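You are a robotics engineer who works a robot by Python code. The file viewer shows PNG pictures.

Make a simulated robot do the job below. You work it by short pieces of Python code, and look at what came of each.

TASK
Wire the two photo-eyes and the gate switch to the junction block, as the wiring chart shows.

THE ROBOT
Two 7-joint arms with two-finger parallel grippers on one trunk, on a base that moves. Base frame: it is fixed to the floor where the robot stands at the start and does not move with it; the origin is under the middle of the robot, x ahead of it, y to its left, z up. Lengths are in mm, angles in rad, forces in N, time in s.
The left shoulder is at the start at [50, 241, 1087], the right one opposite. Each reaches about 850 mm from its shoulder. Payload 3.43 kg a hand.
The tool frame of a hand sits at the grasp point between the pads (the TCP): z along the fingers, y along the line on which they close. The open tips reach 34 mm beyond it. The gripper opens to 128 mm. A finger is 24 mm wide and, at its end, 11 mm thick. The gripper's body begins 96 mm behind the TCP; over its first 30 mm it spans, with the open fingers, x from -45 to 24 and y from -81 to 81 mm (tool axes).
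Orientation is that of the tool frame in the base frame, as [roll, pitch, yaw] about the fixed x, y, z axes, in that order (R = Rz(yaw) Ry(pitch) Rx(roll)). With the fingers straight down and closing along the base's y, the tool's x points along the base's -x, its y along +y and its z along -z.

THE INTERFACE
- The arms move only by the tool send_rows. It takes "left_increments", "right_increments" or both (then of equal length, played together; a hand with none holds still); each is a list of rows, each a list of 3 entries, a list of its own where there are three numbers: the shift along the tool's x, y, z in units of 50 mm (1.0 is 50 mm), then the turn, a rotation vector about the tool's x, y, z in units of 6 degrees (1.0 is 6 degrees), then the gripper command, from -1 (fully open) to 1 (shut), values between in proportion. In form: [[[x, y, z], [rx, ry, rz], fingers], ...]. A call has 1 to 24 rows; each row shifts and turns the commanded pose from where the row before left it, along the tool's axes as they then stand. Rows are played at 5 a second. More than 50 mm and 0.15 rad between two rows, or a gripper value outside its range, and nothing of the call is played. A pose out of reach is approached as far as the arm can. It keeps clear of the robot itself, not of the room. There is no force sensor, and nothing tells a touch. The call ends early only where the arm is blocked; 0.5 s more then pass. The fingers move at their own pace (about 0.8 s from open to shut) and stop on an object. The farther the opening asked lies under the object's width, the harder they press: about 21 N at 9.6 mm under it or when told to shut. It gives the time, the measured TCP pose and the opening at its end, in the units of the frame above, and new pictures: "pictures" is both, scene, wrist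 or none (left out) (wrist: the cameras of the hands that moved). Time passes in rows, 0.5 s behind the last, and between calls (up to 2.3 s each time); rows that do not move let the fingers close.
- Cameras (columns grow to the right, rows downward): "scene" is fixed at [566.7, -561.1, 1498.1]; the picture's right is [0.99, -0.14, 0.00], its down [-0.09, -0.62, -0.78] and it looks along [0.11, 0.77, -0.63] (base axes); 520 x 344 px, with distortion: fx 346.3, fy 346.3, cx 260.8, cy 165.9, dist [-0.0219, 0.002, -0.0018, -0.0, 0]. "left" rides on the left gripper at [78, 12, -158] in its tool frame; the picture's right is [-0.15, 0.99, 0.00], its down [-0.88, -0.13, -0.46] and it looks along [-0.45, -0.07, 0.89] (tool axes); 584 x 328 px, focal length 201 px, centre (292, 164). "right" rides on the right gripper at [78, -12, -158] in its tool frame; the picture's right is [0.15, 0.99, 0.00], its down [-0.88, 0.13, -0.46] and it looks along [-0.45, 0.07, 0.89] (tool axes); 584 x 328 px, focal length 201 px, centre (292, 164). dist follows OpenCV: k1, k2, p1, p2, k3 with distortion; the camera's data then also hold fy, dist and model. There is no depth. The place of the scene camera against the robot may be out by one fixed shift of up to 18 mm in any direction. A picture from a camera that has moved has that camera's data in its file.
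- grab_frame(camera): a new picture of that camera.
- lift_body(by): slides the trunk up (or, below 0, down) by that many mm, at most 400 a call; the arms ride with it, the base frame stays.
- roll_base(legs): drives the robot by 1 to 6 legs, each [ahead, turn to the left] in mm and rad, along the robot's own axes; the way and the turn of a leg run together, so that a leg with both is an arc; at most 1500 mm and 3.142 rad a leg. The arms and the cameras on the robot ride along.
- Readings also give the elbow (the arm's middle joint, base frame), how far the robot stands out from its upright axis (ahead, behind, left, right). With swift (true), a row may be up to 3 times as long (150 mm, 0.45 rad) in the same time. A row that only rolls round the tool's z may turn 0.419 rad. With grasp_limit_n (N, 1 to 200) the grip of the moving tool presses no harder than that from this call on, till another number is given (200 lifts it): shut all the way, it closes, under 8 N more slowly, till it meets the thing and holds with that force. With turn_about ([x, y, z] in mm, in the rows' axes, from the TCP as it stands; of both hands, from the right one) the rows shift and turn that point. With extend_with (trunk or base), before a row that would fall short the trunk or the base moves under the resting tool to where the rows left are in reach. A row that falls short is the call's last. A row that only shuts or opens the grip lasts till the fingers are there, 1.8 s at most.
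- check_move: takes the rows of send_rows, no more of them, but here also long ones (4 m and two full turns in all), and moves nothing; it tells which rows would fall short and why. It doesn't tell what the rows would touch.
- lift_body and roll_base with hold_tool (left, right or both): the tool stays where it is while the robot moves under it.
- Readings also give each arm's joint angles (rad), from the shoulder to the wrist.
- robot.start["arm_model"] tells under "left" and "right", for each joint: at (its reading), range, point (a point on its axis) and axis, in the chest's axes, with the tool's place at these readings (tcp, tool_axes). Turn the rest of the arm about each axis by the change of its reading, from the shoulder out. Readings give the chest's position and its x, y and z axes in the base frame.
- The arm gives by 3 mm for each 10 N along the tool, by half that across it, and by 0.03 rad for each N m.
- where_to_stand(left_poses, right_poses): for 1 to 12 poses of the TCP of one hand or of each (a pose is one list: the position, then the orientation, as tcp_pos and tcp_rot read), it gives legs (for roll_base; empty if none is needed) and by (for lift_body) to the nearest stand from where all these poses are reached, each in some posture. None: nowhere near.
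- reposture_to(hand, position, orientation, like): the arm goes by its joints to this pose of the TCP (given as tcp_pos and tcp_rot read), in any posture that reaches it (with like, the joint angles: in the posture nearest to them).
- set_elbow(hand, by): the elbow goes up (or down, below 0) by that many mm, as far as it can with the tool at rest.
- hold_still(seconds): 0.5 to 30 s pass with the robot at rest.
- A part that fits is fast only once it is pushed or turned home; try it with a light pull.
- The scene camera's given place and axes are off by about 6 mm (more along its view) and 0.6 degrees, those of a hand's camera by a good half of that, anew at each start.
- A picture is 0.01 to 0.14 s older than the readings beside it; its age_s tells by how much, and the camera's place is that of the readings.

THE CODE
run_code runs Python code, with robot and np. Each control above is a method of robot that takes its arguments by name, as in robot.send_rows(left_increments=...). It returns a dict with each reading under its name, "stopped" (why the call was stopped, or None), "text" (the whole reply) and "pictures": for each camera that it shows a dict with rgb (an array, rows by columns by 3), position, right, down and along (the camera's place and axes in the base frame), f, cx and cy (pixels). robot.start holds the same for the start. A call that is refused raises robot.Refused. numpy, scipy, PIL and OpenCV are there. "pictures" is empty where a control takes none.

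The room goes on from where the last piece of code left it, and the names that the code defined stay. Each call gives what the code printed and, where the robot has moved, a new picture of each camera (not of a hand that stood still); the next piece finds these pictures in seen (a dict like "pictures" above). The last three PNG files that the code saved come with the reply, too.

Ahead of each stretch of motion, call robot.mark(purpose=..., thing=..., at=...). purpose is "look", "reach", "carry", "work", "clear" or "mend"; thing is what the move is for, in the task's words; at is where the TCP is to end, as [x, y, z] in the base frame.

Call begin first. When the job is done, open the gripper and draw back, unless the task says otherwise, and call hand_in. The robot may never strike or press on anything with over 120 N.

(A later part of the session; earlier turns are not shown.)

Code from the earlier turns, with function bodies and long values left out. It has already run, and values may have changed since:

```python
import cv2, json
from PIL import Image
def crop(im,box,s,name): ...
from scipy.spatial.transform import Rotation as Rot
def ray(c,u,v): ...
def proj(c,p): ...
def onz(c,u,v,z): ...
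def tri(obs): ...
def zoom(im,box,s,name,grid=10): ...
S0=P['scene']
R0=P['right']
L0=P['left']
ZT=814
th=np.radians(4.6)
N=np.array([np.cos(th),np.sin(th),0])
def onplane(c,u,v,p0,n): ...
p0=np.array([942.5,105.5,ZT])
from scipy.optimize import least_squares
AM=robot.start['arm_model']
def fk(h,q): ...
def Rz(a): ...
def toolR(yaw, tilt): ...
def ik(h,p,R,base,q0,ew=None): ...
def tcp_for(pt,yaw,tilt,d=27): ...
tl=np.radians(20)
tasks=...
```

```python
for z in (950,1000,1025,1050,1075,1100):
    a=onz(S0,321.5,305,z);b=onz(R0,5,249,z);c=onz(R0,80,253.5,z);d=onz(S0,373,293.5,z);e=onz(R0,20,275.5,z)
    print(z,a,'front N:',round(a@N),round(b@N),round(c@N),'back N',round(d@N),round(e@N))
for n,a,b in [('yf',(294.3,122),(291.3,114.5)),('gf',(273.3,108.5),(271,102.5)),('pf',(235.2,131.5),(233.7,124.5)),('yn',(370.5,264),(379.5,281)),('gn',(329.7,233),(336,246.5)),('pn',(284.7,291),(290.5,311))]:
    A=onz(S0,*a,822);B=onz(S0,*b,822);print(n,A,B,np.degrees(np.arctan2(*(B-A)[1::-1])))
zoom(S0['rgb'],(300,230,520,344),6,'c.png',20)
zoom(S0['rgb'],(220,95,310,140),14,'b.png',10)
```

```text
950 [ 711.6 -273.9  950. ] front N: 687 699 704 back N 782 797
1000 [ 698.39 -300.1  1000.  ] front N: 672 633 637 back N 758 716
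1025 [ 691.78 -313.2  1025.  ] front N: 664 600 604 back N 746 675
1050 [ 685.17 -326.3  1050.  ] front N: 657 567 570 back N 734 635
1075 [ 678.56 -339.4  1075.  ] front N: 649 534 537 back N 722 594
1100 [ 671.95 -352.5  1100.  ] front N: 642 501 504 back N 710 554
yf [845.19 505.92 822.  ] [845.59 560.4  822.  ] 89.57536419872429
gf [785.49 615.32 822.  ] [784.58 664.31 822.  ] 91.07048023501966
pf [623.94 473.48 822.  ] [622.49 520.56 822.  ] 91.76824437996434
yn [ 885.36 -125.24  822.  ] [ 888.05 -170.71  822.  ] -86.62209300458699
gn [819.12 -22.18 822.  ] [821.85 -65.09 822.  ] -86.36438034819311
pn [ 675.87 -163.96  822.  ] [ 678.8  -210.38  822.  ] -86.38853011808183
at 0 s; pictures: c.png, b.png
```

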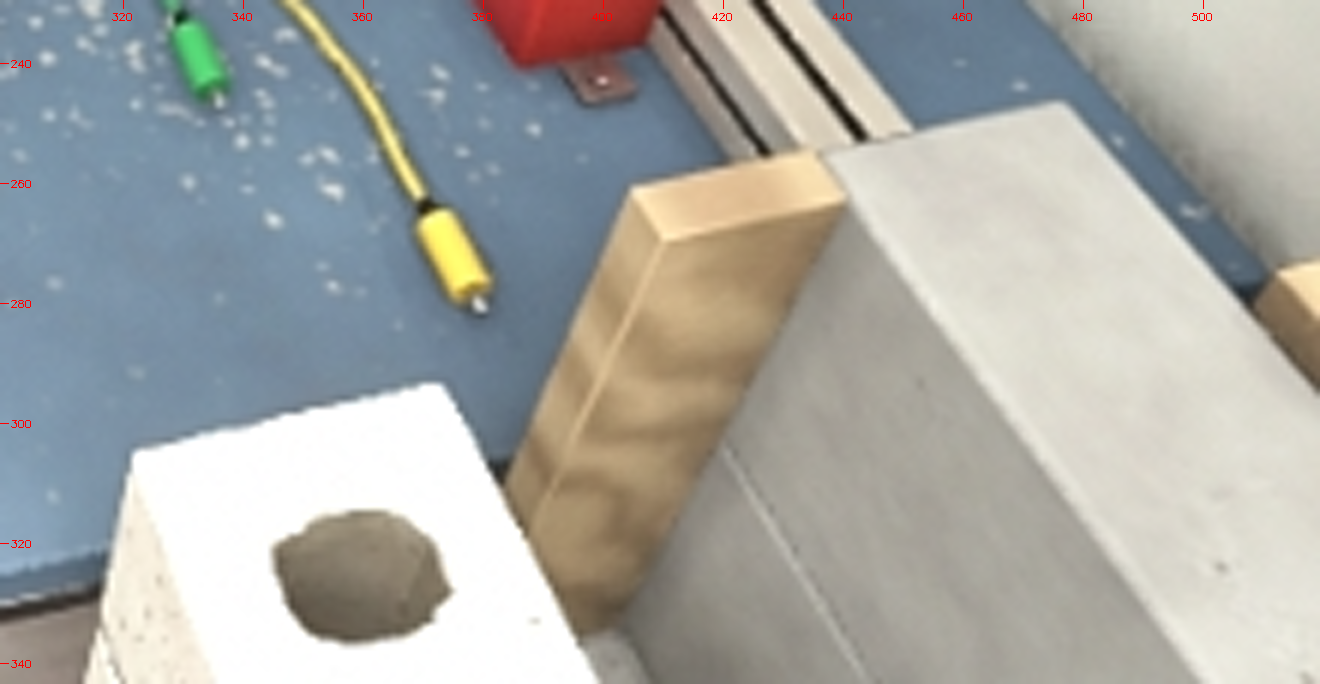

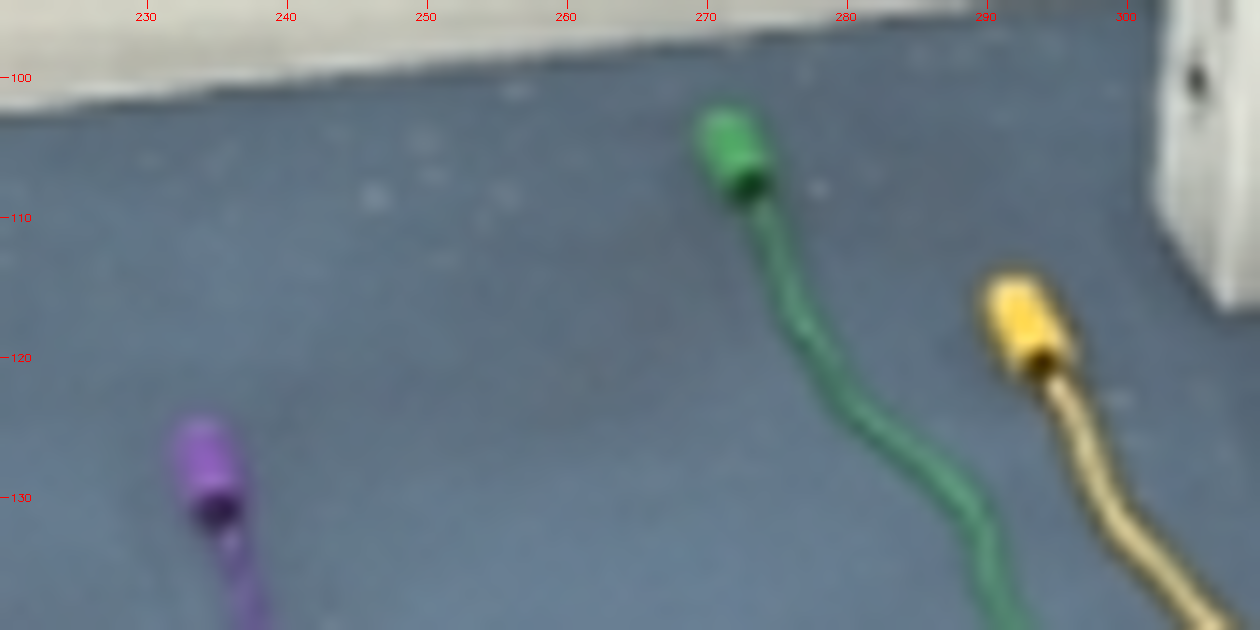

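```python
def endbase(legs,s=(0,0,0)):
    x,y,h=s;path=[]
    for a,t in legs:
        for i in range(20):
            x+=a/20*np.cos(h+t/40);y+=a/20*np.sin(h+t/40);h+=t/20;path.append((x,y,h))
    return path
tasks=[('left','yf',[845,538,822],th+np.pi/2,15),('left','white',[885,590,862],th,15),('left','black',[895,467,862],th,15),('left','gf',[785,643,822],th+np.pi/2,22),('left','pf',[622,497,822],th+np.pi/2,22),('left','s4',[920,143,862],th,22),('left','gn',[820,-42,822],th-np.pi/2,25),('left','s1',[908,296,862],th,25),
('right','yn',[887,-147,822],th-np.pi/2,22),('right','s3',[916,194,862],th,22),('right','gn',[820,-42,822],th-np.pi/2,25),('right','s1',[908,296,862],th,25),('right','pn',[678,-186,822],th-np.pi/2,22),('right','gate',[934,-27,862],th,22)]
for legs in ([(320,0.15)],[(40,0),(285,0.3)],[(60,0),(160,0.35),(110,-0.2)],[(320,0.1)]):
    path=endbase(legs);b=path[-1]
    dm=min(np.linalg.norm(np.array([x,y])+Rz(h)[:2,:2]@[217,458]-[125,512]) for x,y,h in path)
    base=(*b,1130);print(legs,np.array(base),'pole',round(dm))
    for h,n,pt,yaw,t in tasks:
        p,R=tcp_for(pt,yaw,np.radians(t));q,e,el,ext=ik(h,p,R,base,np.array(AM[h]['at']))
        print(' ',h,n,round(e,1),round(ext),el.round(),q)
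```

```text
[(320, 0.15)] [ 318.8    23.96    0.15 1130.  ] pole 117
  left yf 0.0 558 [ 558.  483. 1144.] [ 1.65  0.67 -1.97  0.97  1.56 -1.38  1.82]
  left white 0.0 578 [ 526.  512. 1140.] [ 1.63  0.81 -1.78  0.79  1.75 -1.22 -0.1 ]
  left black 0.0 531 [ 532.  507. 1150.] [ 1.68  0.78 -1.81  1.17  1.63 -1.2   0.32]
  left gf 0.0 540 [ 503.  529. 1143.] [ 1.68  0.9  -2.    1.1   1.4  -1.35  1.76]
  left pf 0.0 331 [ 396.  574. 1136.] [ 1.69  1.28 -1.94  2.13  1.2  -1.62  2.39]
  left s4 0.0 508 [ 628.  357. 1166.] [ 1.71  0.2  -1.86  1.31  1.42 -1.16  1.11]
  left gn 0.0 524 [ 638.  312. 1097.] [ 1.47  0.05 -1.66  1.21  1.73 -1.07 -0.54]
  left s1 0.0 466 [ 567.  472. 1156.] [ 1.69  0.62 -1.84  1.54  1.32 -1.1   0.94]
  right yn 0.0 505 [ 704. -287. 1121.] [ 1.55  0.47 -1.75  1.33 -1.77  1.69 -0.64]
  right s3 0.0 571 [ 689.  -83. 1141.] [ 1.62 -0.2  -1.78  0.86 -1.75  1.28 -1.96]
  right gn 0.0 496 [ 715. -209. 1123.] [ 1.56  0.22 -1.79  1.38 -1.68  1.77 -0.34]
  right s1 32.4 586 [ 662.  -35. 1108.] [ 1.49 -0.37 -1.57  0.71 -2.05  1.24 -1.94]
  right pn 0.0 298 [ 657. -386. 1102.] [ 1.46  0.83 -1.69  2.25 -1.78  1.84 -0.06]
  right gate 0.0 465 [ 700. -302. 1134.] [ 1.59  0.52 -1.68  1.54 -1.9   1.31 -1.99]
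[(40, 0), (285, 0.3)] [ 320.75   42.43    0.3  1130.  ] pole 108
  left yf 0.0 585 [ 556.  460. 1135.] [ 1.61  0.35 -1.97  0.72  1.63 -1.39  1.73]
  left white 0.0 599 [ 532.  491. 1134.] [ 1.6   0.48 -1.77  0.54  1.79 -1.24 -0.18]
  left black 0.0 558 [ 530.  493. 1148.] [ 1.65  0.48 -1.8   0.97  1.67 -1.2   0.27]
  left gf 0.0 562 [ 503.  520. 1141.] [ 1.65  0.6  -2.    0.94  1.47 -1.34  1.73]
  left pf 0.0 357 [ 402.  580. 1141.] [ 1.67  0.99 -1.9   2.03  1.25 -1.61  2.42]
  left s4 0.0 547 [ 603.  333. 1163.] [ 1.7  -0.09 -1.88  1.06  1.52 -1.13  0.99]
  left gn 0.0 563 [ 606.  286. 1096.] [ 1.46 -0.24 -1.66  0.93  1.8  -1.11 -0.69]
  left s1 0.0 501 [ 556.  457. 1158.] [ 1.68  0.34 -1.84  1.35  1.39 -1.07  0.88]
  right yn 0.0 461 [ 723. -300. 1118.] [ 1.53  0.79 -1.72  1.56 -1.8   1.72 -0.57]
  right s3 0.0 522 [ 742. -102. 1144.] [ 1.63  0.13 -1.74  1.23 -1.84  1.35 -1.77]
  right gn 0.0 449 [ 747. -219. 1118.] [ 1.54  0.51 -1.75  1.62 -1.71  1.8  -0.23]
  right s1 0.0 583 [ 692.    8. 1138.] [ 1.62 -0.26 -1.82  0.74 -1.77  1.29 -1.86]
  right pn 0.0 254 [ 665. -386. 1106.] [ 1.43  1.11 -1.7   2.42 -1.81  1.83 -0.03]
  right gate 0.0 420 [ 718. -311. 1129.] [ 1.57  0.82 -1.65  1.76 -1.94  1.35 -1.93]
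[(60, 0), (160, 0.35), (110, -0.2)] [ 323.16   54.88    0.15 1130.  ] pole 109
  left yf 0.0 544 [ 562.  514. 1147.] [ 1.67  0.67 -1.96  1.08  1.54 -1.4   1.92]
  left white 0.0 558 [ 520.  551. 1144.] [ 1.65  0.85 -1.8   0.97  1.7  -1.21  0.04]
  left black 0.0 516 [ 538.  536. 1153.] [ 1.69  0.77 -1.82  1.26  1.59 -1.2   0.43]
  left gf 0.0 521 [ 503.  562. 1145.] [ 1.69  0.91 -1.99  1.23  1.37 -1.39  1.87]
  left pf 0.0 316 [ 418.  600. 1136.] [ 1.68  1.21 -1.93  2.19  1.22 -1.65  2.5 ]
  left s4 0.0 513 [ 638.  365. 1168.] [ 1.71  0.12 -1.87  1.28  1.43 -1.17  1.15]
  left gn 0.0 533 [ 645.  317. 1098.] [ 1.47 -0.03 -1.67  1.16  1.73 -1.06 -0.51]
  left s1 0.0 462 [ 582.  489. 1158.] [ 1.69  0.56 -1.84  1.56  1.3  -1.12  1.03]
  right yn 0.0 492 [ 700. -284. 1120.] [ 1.55  0.57 -1.74  1.4  -1.79  1.69 -0.66]
  right s3 0.0 547 [ 707.  -91. 1144.] [ 1.63 -0.06 -1.76  1.06 -1.79  1.3  -1.89]
  right gn 0.0 476 [ 717. -210. 1122.] [ 1.56  0.32 -1.77  1.49 -1.71  1.78 -0.34]
  right s1 12.4 588 [ 667.   -4. 1110.] [ 1.5  -0.37 -1.57  0.69 -2.04  1.31 -1.96]
  right pn 0.0 283 [ 638. -384. 1103.] [ 1.44  0.95 -1.69  2.31 -1.82  1.84 -0.13]
  right gate 0.0 451 [ 694. -299. 1132.] [ 1.59  0.62 -1.67  1.62 -1.91  1.31 -2.02]
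[(320, 0.1)] [ 319.47   15.99    0.1  1130.  ] pole 118
  left yf 0.0 550 [ 558.  487. 1145.] [ 1.67  0.77 -1.97  1.04  1.54 -1.38  1.83]
  left white 0.0 572 [ 526.  513. 1141.] [ 1.64  0.91 -1.79  0.85  1.74 -1.22 -0.1 ]
  left black 0.0 522 [ 532.  508. 1150.] [ 1.69  0.88 -1.82  1.22  1.61 -1.2   0.32]
  left gf 0.0 534 [ 503.  528. 1143.] [ 1.69  1.   -2.    1.15  1.38 -1.35  1.76]
  left pf 0.0 323 [ 391.  568. 1133.] [ 1.71  1.38 -1.95  2.16  1.18 -1.62  2.36]
  left s4 0.0 494 [ 636.  364. 1166.] [ 1.71  0.3  -1.85  1.39  1.39 -1.18  1.14]
  left gn 0.0 509 [ 649.  319. 1098.] [ 1.47  0.15 -1.66  1.31  1.71 -1.06 -0.49]
  left s1 0.0 454 [ 569.  475. 1155.] [ 1.7   0.72 -1.84  1.6   1.3  -1.1   0.95]
  right yn 0.0 519 [ 698. -282. 1122.] [ 1.56  0.37 -1.77  1.25 -1.76  1.68 -0.67]
  right s3 0.0 587 [ 667.  -72. 1137.] [ 1.61 -0.33 -1.79  0.69 -1.71  1.26 -2.04]
  right gn 0.0 512 [ 704. -205. 1125.] [ 1.57  0.12 -1.8   1.29 -1.67  1.76 -0.38]
  right s1 48.7 580 [ 659.  -60. 1104.] [ 1.48 -0.37 -1.57  0.77 -2.07  1.19 -1.92]
  right pn 0.0 313 [ 654. -386. 1103.] [ 1.47  0.73 -1.7   2.2  -1.77  1.84 -0.07]
  right gate 0.0 480 [ 694. -298. 1136.] [ 1.6   0.42 -1.69  1.47 -1.88  1.29 -2.01]
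at 0 s; pictures: none, as the robot has not moved
```

```python
robot.mark(purpose="reach",thing="yellow lead",at=[698,-13,1116])
r=robot.roll_base(legs=[[330,0.17]])
print(r['text'])
```

```text
time: 2.4
left_tcp_pos: [599.9, 279.6, 1141.2]
left_tcp_rot: [-3.14, 0.0, -2.98]
left_opening: 128.1
left_joint angles: [2.281, 0.822, -1.414, 1.883, 2.302, -2.011, 1.272]
left_elbow: [466.9, 509.2, 1239.7]
right_tcp_pos: [697.6, -17.7, 1116.8]
right_tcp_rot: [-3.14, -0.001, -2.981]
right_opening: 127.9
right_joint angles: [2.018, 0.473, -1.23, 1.716, -1.051, 2.011, -1.709]
right_elbow: [686.4, -286.1, 1214.0]
trunk travel left (down, up): [-258.0, 143.0]
robot x, y, heading: [324.6, 26.4, 0.16]
stands out: [404.0, 280.0, 519.0, 432.0]
chest position: [326.5, 26.1, 1086.8]
chest axes: [[0.9869, 0.1614, -0.0004], [-0.1614, 0.9869, -0.0001], [0.0004, 0.0001, 1.0]]
at 2 s; pictures: scene, right, left
```

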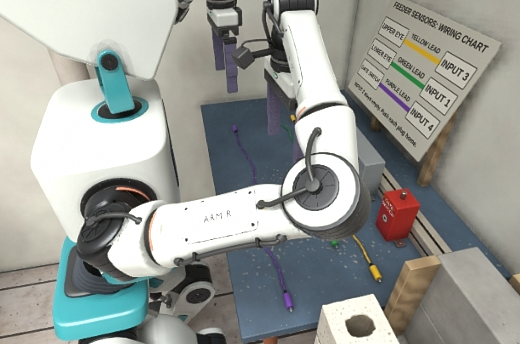

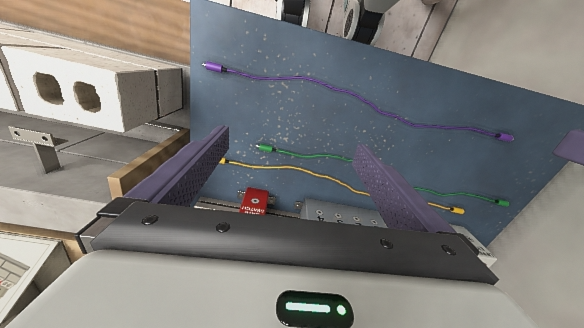

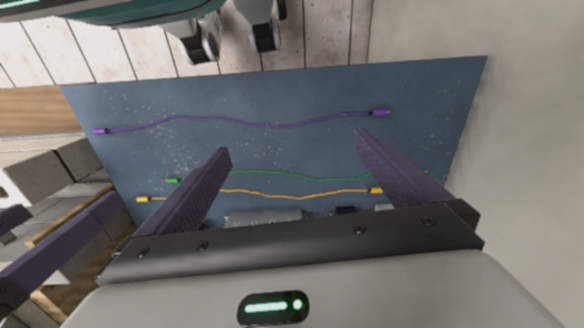

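```python
def avg(cam,n=6):
    fs=[robot.grab_frame(camera=cam) for i in range(n)]
    ps=[f['pictures'][cam] for f in fs]
    c=dict(ps[-1]);c['f32']=np.mean([p['rgb'].astype(np.float32) for p in ps],0);c['rgb']=np.clip(c['f32']+.5,0,255).astype(np.uint8)
    return c,ps,fs
R1,ps,fs=avg('right');print(fs[0]['text']);print([p['position'] for p in ps],[np.abs(p['rgb'].astype(float)-R1['f32']).mean() for p in ps])
L1,ps,fs=avg('left');S1,ps,fs=avg('scene',3)
zoom(R1['rgb'],(180,40,400,240),6,'a.png',10)
zoom(R1['rgb'],(400,90,584,290),6,'b.png',10)
zoom(L1['rgb'],(80,90,440,240),4,'c.png',20)
```

```text
taken
[array([ 621.1,  -41.3, 1274.7]), array([ 621.1,  -41.3, 1274.7]), array([ 621.1,  -41.3, 1274.7]), array([ 621.1,  -41.3, 1274.7]), array([ 621.1,  -41.3, 1274.7]), array([ 621.1,  -41.3, 1274.7])] [np.float64(11.521398592601102), np.float64(6.465930058500241), np.float64(3.9059643283818692), np.float64(3.6803040944787866), np.float64(2.9826780367187924), np.float64(7.810059415906301)]
at 2 s; pictures: a.png, b.png, c.png
```

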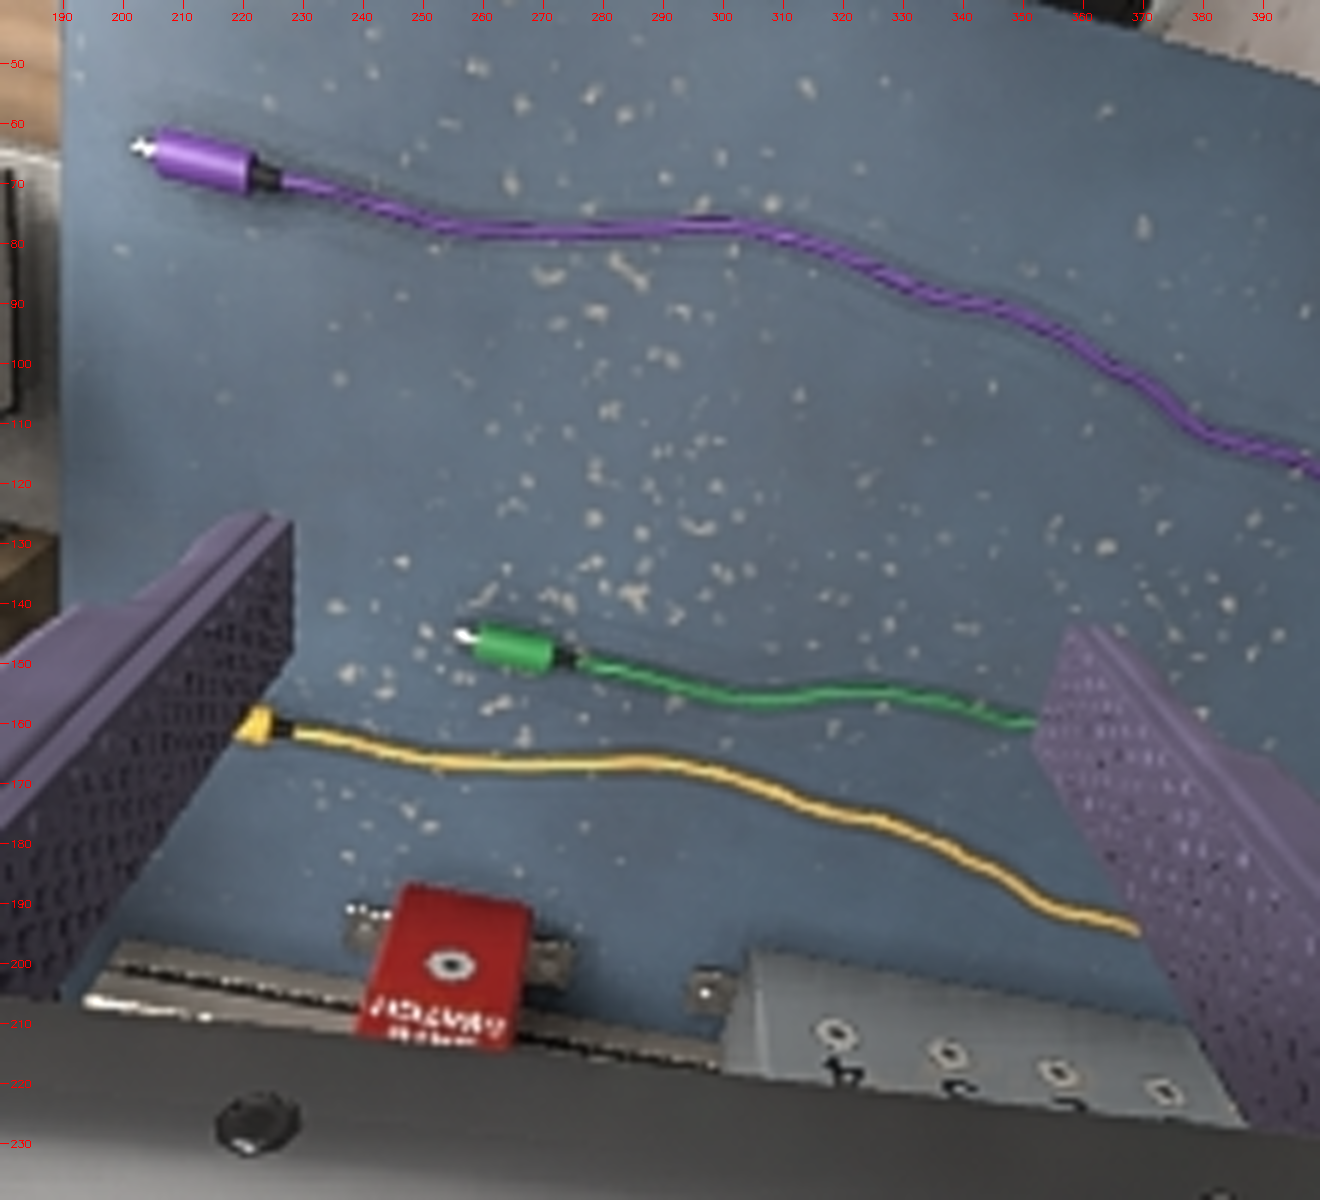

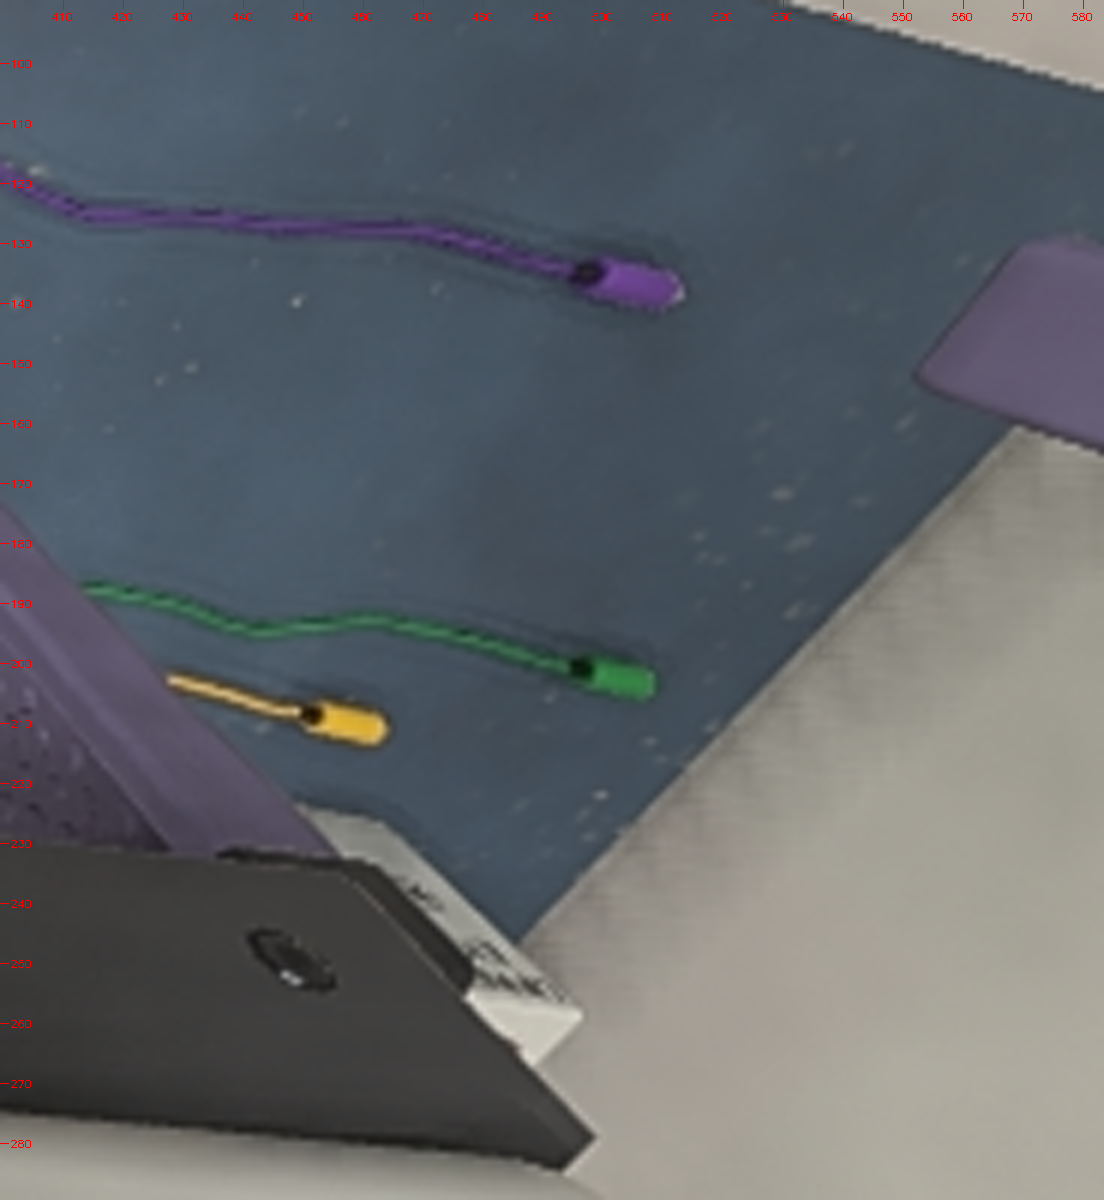

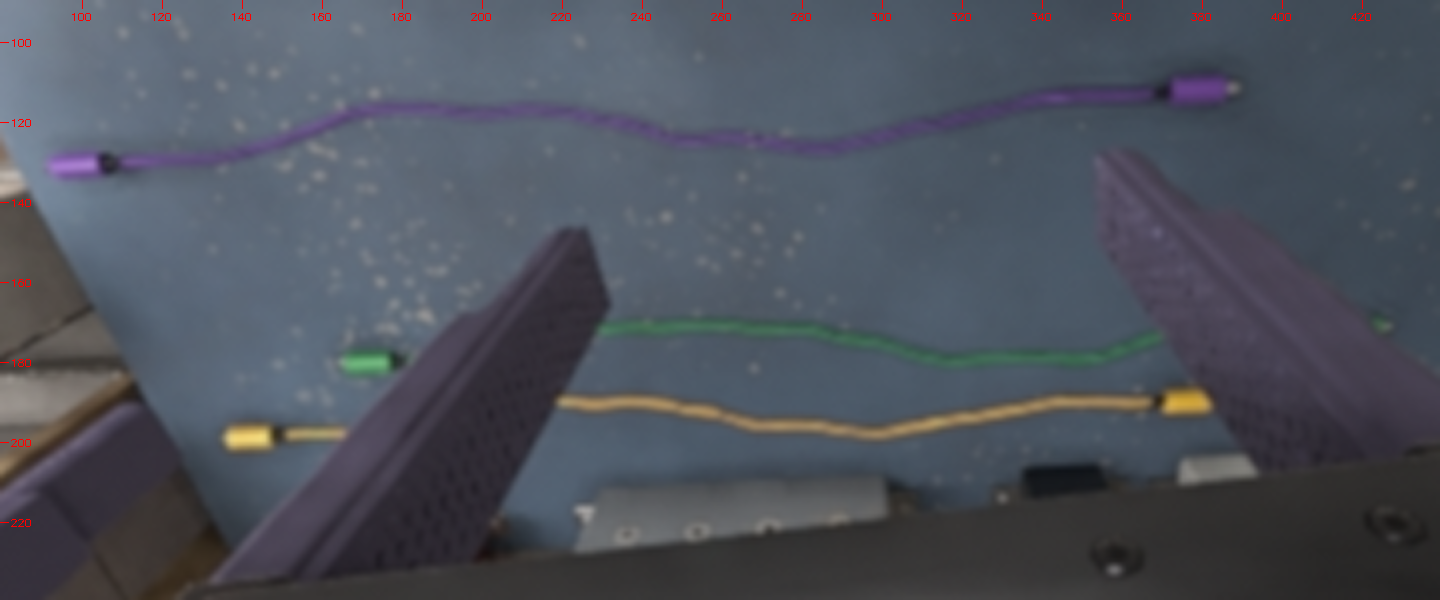

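```python
print('s4',tri([(R1,319,211.6),(L1,236,223),(S0,355.2,174)]),tri([(R1,319,211.6),(L1,236,223)]))
print('s3',tri([(R1,337.7,215),(L1,253.7,222.3),(S0,347.7,163)]),tri([(R1,337.7,215),(L1,253.7,222.3)]))
print('gate',tri([(R1,254.6,200.2),(S0,384.3,217.5)]))
print('gn',tri([(R1,265,147.6),(L1,171.2,180),(S0,332.7,239.3)]),tri([(R1,265,147.6),(L1,171.2,180)]))
print('pn',tri([(R1,213.3,66.3),(L1,98.5,130.5),(S0,287.5,300.5),(R0,247,211)]),tri([(R1,213.3,66.3),(L1,98.5,130.5)]))
print('pf',tri([(R1,505,137),(L1,379.3,112),(S0,234.3,128)]),tri([(R1,505,137),(L1,379.3,112)]))
print('yn',tri([(L1,141.7,198.7),(S0,375,272)]))
print('yf',tri([(R1,458,210),(L1,376,190),(S0,292.5,117.5)]))
for n,(u,v) in dict(tip=(201.5,63.7),front=(205.7,64.8),back=(221,68.3),boot=(226,69.3),e1=(214,62.2),e2=(212.3,70.6)).items(): print(n,onz(R1,u,v,822))
def pose(r,h): return np.array(r[h+'_tcp_pos'],float),Rot.from_euler('xyz',r[h+'_tcp_rot']).as_matrix()
MOUNT={}
for h,c in (('right',R1),('left',L1)):
    p,R=pose(r,h);print(h,R.T@(c['position']-p),R.T@c['right'],R.T@c['down'],R.T@c['along'])
    im=c['rgb'];s=8;box=(190,110,400,190)
    a=zoom(im,box,s,None,10)
    for sy in(-1,1):
        for sx in (-1,1):
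            u,v=proj(c,p+R@[12*sx,64*sy,34]);cv2.circle(a,(int((u-box[0]+.5)*s),int((v-box[1]+.5)*s)),3,(255,255,0),-1);print(u,v)
    Image.fromarray(a).save(h+'.png')
```

```text
s4 (array([927.88, 128.05, 874.42]), [2.7, 1.7, 4.0]) (array([924.23, 127.88, 875.62]), [0.4, 0.4])
s3 (array([923.5 , 177.86, 875.03]), [2.9, 1.3, 3.9]) (array([919.95, 177.46, 876.25]), [0.7, 0.7])
gate (array([944.47, -35.59, 871.43]), [2.2, 2.2])
gn (array([816.5 , -47.73, 828.98]), [1.4, 1.0, 1.4]) (array([814.23, -46.55, 831.91]), [0.1, 0.1])
pn (array([ 677.07, -188.19,  826.15]), [0.7, 2.2, 0.7, 2.9]) (array([ 677.33, -187.59,  829.51]), [0.2, 0.2])
pf (array([621.28, 479.69, 831.85]), [2.5, 1.5, 1.0]) (array([621.25, 480.77, 829.68]), [1.9, 1.9])
yn (array([ 883.08, -151.37,  827.77]), [1.3, 1.3])
yf (array([836.88, 516.62, 833.39]), [4.1, 0.5, 3.6])
tip [ 680.58 -213.4   822.  ]
front [ 680.02 -205.1   822.  ]
back [ 677.01 -174.71  822.  ]
boot [ 675.75 -164.72  822.  ]
e1 [ 670.2  -189.78  822.  ]
e2 [ 686.67 -191.    822.  ]
right [  79.45  -11.32 -157.8 ] [ 0.15  0.99 -0.  ] [-0.88  0.13 -0.46] [-0.45  0.07  0.89]
228.25333975362233 150.5739802444253
228.37777498512418 128.34272448941334
347.98049883089993 166.6182365451788
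354.3783264762199 146.18739278416803
left [  78.     10.44 -157.52] [-0.15  0.99 -0.  ] [-0.88 -0.13 -0.46] [-0.45 -0.06  0.89]
235.35549968928612 165.5864515841589
228.93044499464037 144.9693264694468
355.6349899910622 149.43836427891762
355.55712043559197 127.06330463360135
at 2 s; pictures: right.png, left.png
```

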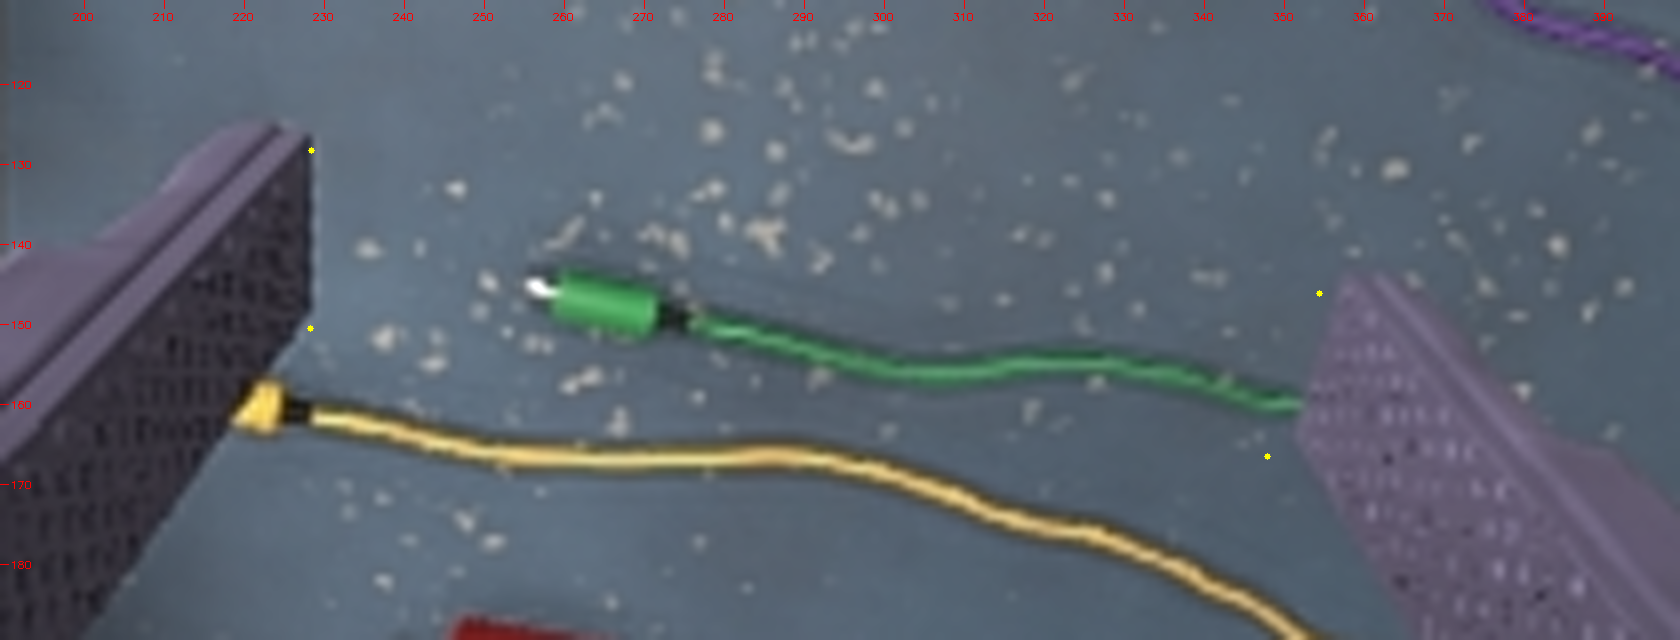

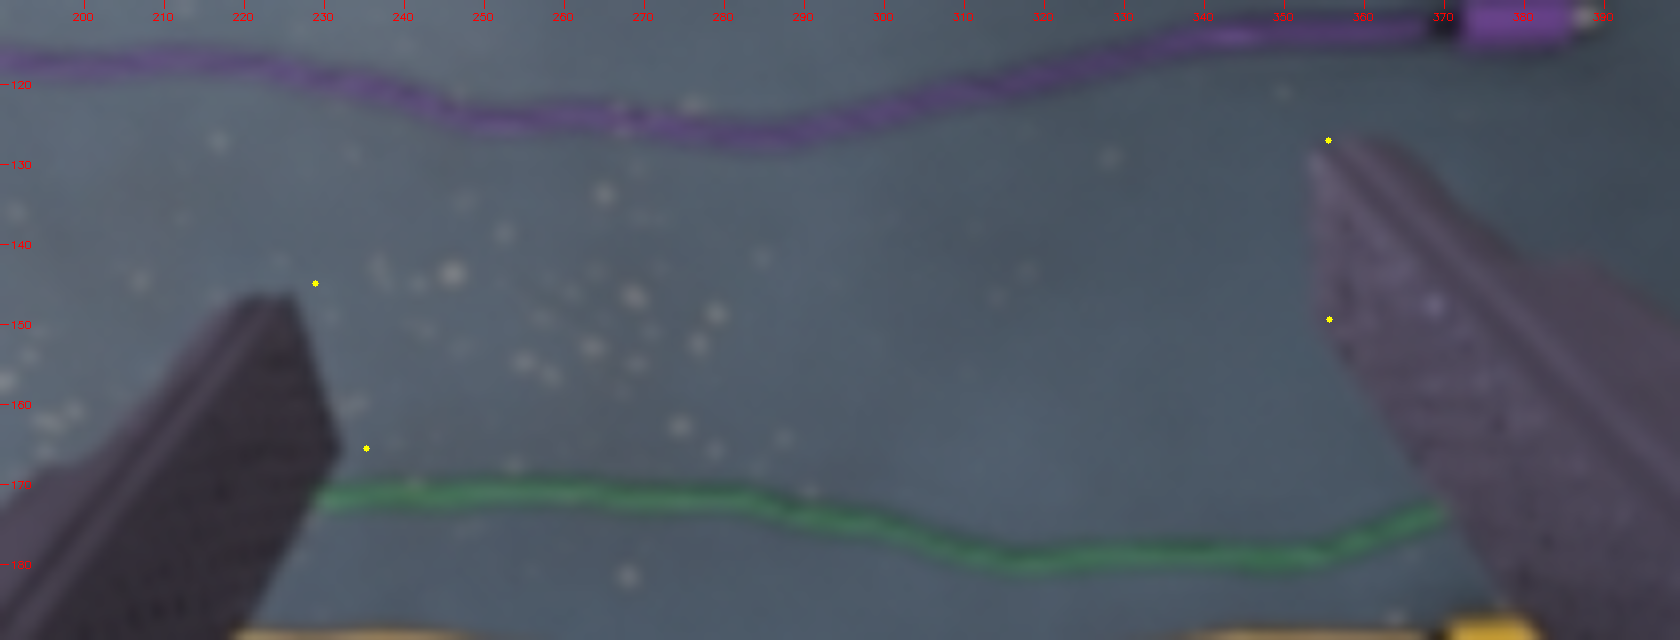

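```python
from scipy.interpolate import CubicSpline, PchipInterpolator
DG=27.0   # plug axis lies this far beyond the TCP
CMD={h:pose(r,h) for h in('left','right')}
GRIP={'left':-1.0,'right':-1.0}
LOG=[]
def gcmd(w): return float(np.clip(1-2*w/128.0,-1,1))
def yt(R):
    y=R[:,1];yaw=np.arctan2(-y[0],y[1]);f=np.array([np.cos(yaw),np.sin(yaw),0]);return yaw,np.arctan2(R[:,2]@f,-R[2,2])
def ease(n,a=0.25):
    t=(np.arange(n*20)+.5)/(n*20);v=np.minimum(1,np.minimum(t,1-t)/a);s=np.cumsum(v);return (s/s[-1])[19::20]
def path(h,wps,n=None,vmax=42,wmax=0.135,start=None,a=0.25):
    # wps: (grasp point, yaw, tilt, opening or None); smooth path of the grasp point
    p,R=start or CMD[h];y0,t0=yt(R);res=Rot.from_matrix(toolR(y0,t0).T@R).as_rotvec()
    K=[np.r_[p+R[:,2]*DG,y0,t0,GRIP[h]]]
    for pt,yaw,tilt,w in wps: K.append(np.r_[pt,yaw,tilt,K[-1][5] if w is None else gcmd(w)])
    K=np.array(K);d=np.diff(K,axis=0)
    L=np.maximum(np.maximum(np.linalg.norm(d[:,:3],axis=1)/vmax,np.linalg.norm(d[:,3:5],axis=1)/wmax),1e-3);s=np.r_[0,np.cumsum(L)]
    f=PchipInterpolator(s/s[-1],K,axis=0)
    n0=n or max(2,int(np.ceil(s[-1]/(1-a))))
    for n in range(n0,60):
        out=[]
        for u in ease(n,a):
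            k=f(min(u,1));Rr=toolR(k[3],k[4])@Rot.from_rotvec(res*(1-u)).as_matrix();out.append((k[:3]-Rr[:,2]*DG,Rr,float(np.clip(k[5],-1,1))))
        rw=torows(h,out,(p,R))
        if max(np.linalg.norm(x[0]) for x in rw)<0.985 and max(np.linalg.norm(x[1]) for x in rw)*np.radians(6)<0.148: return out
def torows(h,poses,start=None):
    p,R=start or CMD[h];rows=[]
    for q,Q,g in poses:
        rows.append([(R.T@(q-p)/50).tolist(),(Rot.from_matrix(R.T@Q).as_rotvec()/np.radians(6)).tolist(),g]);p,R=q,Q
    return rows
def play(pics='none',check=False,**kw):
    P={h:kw.pop(h) for h in('left','right') if h in kw};n=max(len(v) for v in P.values())
    for h in P: P[h]=P[h]+[P[h][-1]]*(n-len(P[h]))
    if check:
        print(n,robot.check_move(**{h+'_increments':torows(h,P[h])[:24] for h in P})['text']);return
    for i in range(0,n,24):
        r=robot.send_rows(pictures=pics,**{h+'_increments':torows(h,P[h][i:i+24]) for h in P},**kw)
        for h in P:
            q,Q,g=P[h][i:i+24][-1];CMD[h]=(q,Q);GRIP[h]=g
        if r['stopped']: print('STOPPED',r['stopped'],r['text']);break
    for h in P:
        p,R=pose(r,h);print(h,'t',r['time'],'rows',n,'pt',p+R[:,2]*DG,'err',p-CMD[h][0],'rot err mrad',1000*Rot.from_matrix(R@CMD[h][1].T).as_rotvec(),'open',r[h+'_opening'],'elbow',r[h+'_elbow'],'q',r[h+'_joint angles'])
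    LOG.append((r,dict(CMD)));globals()['last']=r
    return r
VIEWS=[]
def view(h,n=4,r=None):
    c,ps,fs=avg(h,n);r=r or last;c['tcp']=pose(r,h);c['cmd']=CMD[h];c['hand']=h;c['r']={k:v for k,v in r.items() if k!='pictures'};VIEWS.append(c);return c
last=r
for c,h,rr in((R0,'right',robot.start),(L0,'left',robot.start),(R1,'right',r),(L1,'left',r)):
    c['tcp']=pose(rr,h);c['hand']=h;c['r']={k:v for k,v in rr.items() if k!='pictures'};c['cmd']=c['tcp'];VIEWS.append(c)
T20=np.radians(20);yw=np.radians(-86)
pre=np.array([884,-151,828.])-toolR(yw,T20)[:,2]*62
pp=path('right',[(pre,yw,T20,50)])
play(right=pp,check=True)
```

```text
17 every row is in reach
at 2 s; pictures: scene
```

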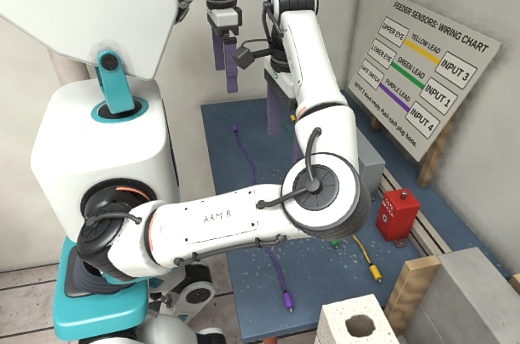

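```python
robot.mark(purpose="reach",thing="yellow lead's right plug",at=(np.array([884,-151,828.])-toolR(yw,T20)[:,2]*DG).round().tolist())
r=play(right=pp)
R2=view('right')
zoom(R2['rgb'],(0,0,584,328),2,'a.png',0)
zoom(R2['rgb'],(230,80,350,200),8,'b.png',10)
```

```text
right t 6.3 rows 17 pt [ 879.83 -129.76  885.07] err [-2.68 -0.07 -1.13] rot err mrad [6.01 0.98 1.19] open 50.2 elbow [700.9, -282.5, 1173.5] q [1.902, 0.478, -1.937, 1.414, -1.443, 1.7, -0.62]
at 6 s; pictures: scene, right, a.png, b.png
```

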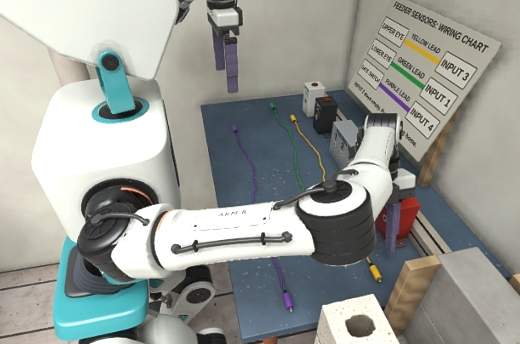

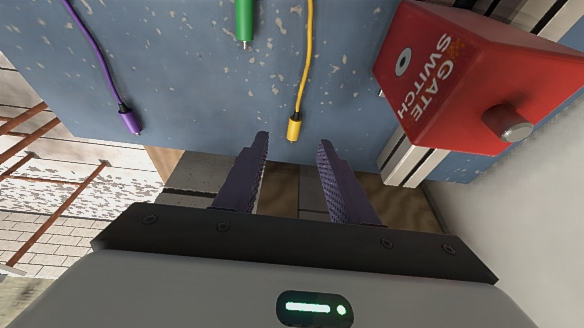

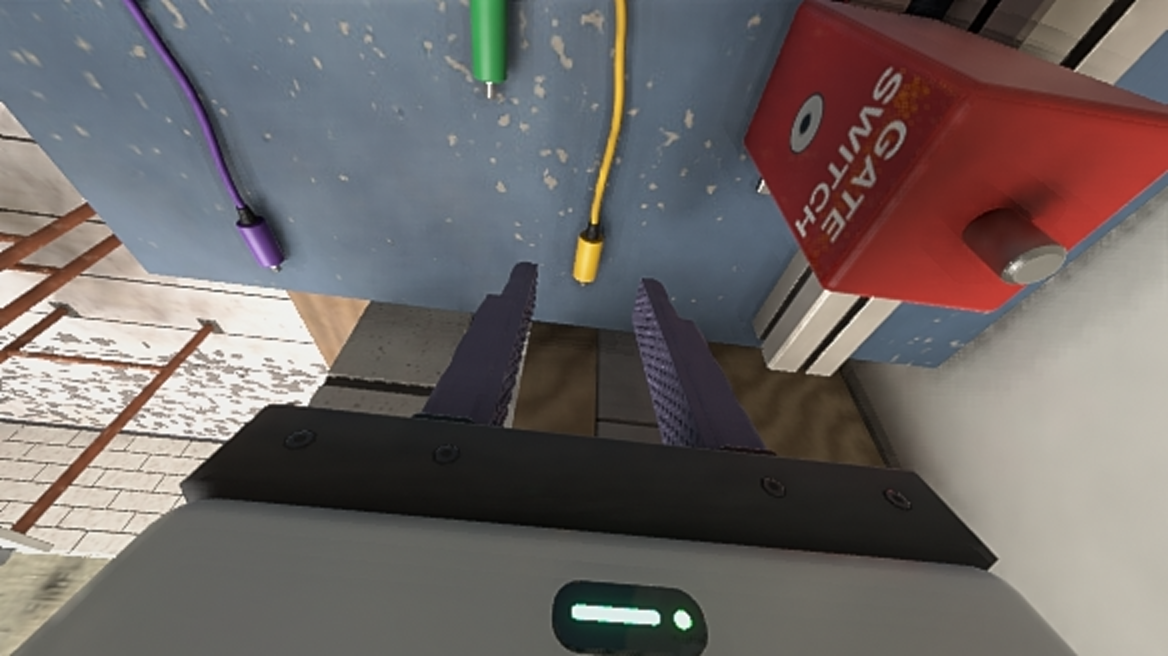

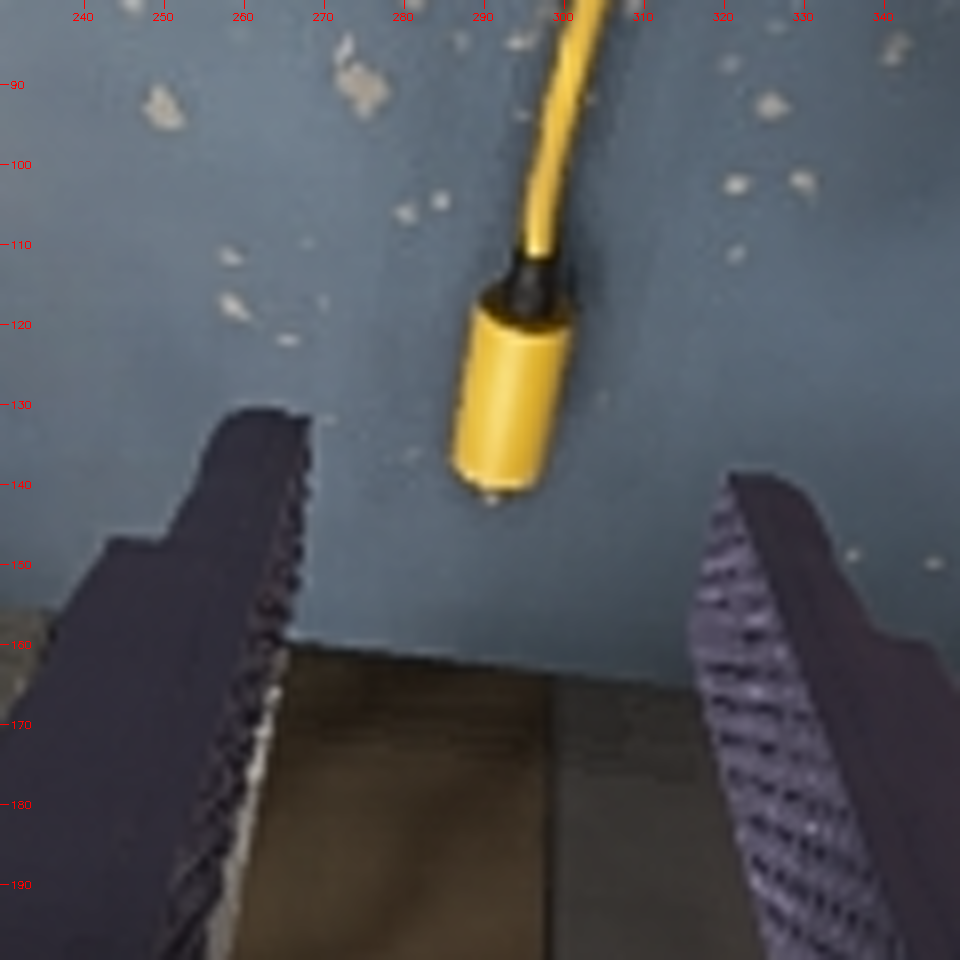

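```python
from scipy import ndimage as ndi
def cmat(c): return np.array([c['right'],c['down'],c['along']],float).T
def orth(M):
    u,s,v=np.linalg.svd(M);return u@v
for c in VIEWS:
    p,R=c['tcp'];fp,fR,_=fk(c['hand'],c['r'][c['hand']+'_joint angles']);Ca=np.array(c['r']['chest axes']).T
    print(c['hand'],R.T@(c['position']-p),1000*Rot.from_matrix(R.T@cmat(c)).as_rotvec(),'fk-tcp',R.T@(Ca@fp+c['r']['chest position']-p))
def feat(c):
    if 'feat' in c: return c['feat'],c['mask']
    im=c.get('f32',c['rgb']).astype(np.float32);med=cv2.medianBlur(c['rgb'],15).astype(np.float32)
    r_,g_,b_=med[...,0],med[...,1],med[...,2]
    tab=(b_>r_*1.17)&(b_>g_*1.04)&(g_>r_*1.08)&(b_>45)
    s=cv2.GaussianBlur(im,(0,0),0.8);R_,G_,B_=s[...,0],s[...,1],s[...,2]
    bad=(R_>B_*1.25)|(G_>B_*1.15)|((R_>G_*1.05)&(B_>G_*1.15))|(s.sum(2)<0.55*med.sum(2))
    m=ndi.binary_erosion(tab,iterations=3)&~ndi.binary_dilation(bad,iterations=3)
    f=np.clip((im[...,0]-med[...,0])/(med[...,2]+10),0,None)*m
    c['feat']=f.astype(np.float32);c['mask']=m;return c['feat'],m
GX0,GY0,GW,GH=480,-280,520,1000
def ortho(c,cc,z):
    f,m=feat(c);X,Y=np.meshgrid(np.arange(GW)+GX0,np.arange(GH)+GY0);P=np.stack([X,Y,np.full(X.shape,z)],-1).reshape(-1,3)
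    dep=(P-cc['position'])@cc['along'];uv=proj(cc,P).astype(np.float32);uv[dep<30]=-100;uv=uv.reshape(GH,GW,2)
    F=cv2.remap(f,uv[...,0],uv[...,1],cv2.INTER_CUBIC);M=cv2.remap(m.astype(np.uint8),uv[...,0],uv[...,1],cv2.INTER_NEAREST)
    dist=np.linalg.norm(P-cc['position'],axis=1);res=(dep/cc['f']*np.sqrt(dist/(cc['position'][2]-z))).reshape(GH,GW)
    return F,M,res
S0['hand']='scene'
ims=[ortho(c,c,820)[0] for c in (S0,R1,L1,R2)]
Image.fromarray(np.clip(np.hstack(ims)*600,0,255).astype(np.uint8)).save('a.png')
```

```text
right [  77.99  -11.7  -159.08] [-391.68 -334.03 1396.81] fk-tcp [-0.98 -0.94 -1.3 ]
left [  74.69   10.54 -157.19] [-347.55 -406.43 1681.09] fk-tcp [-2.01 -1.12  1.28]
right [  79.45  -11.32 -157.8 ] [-392.11 -334.62 1394.01] fk-tcp [ 1.13 -0.35  0.18]
left [  78.     10.44 -157.52] [-351.7  -404.08 1682.2 ] fk-tcp [-0.5  -0.76  1.42]
right [  78.37  -10.67 -158.69] [-390.21 -339.55 1396.36] fk-tcp [-0.08  0.44 -0.85]
at 6 s; pictures: none, as the robot has not moved
```

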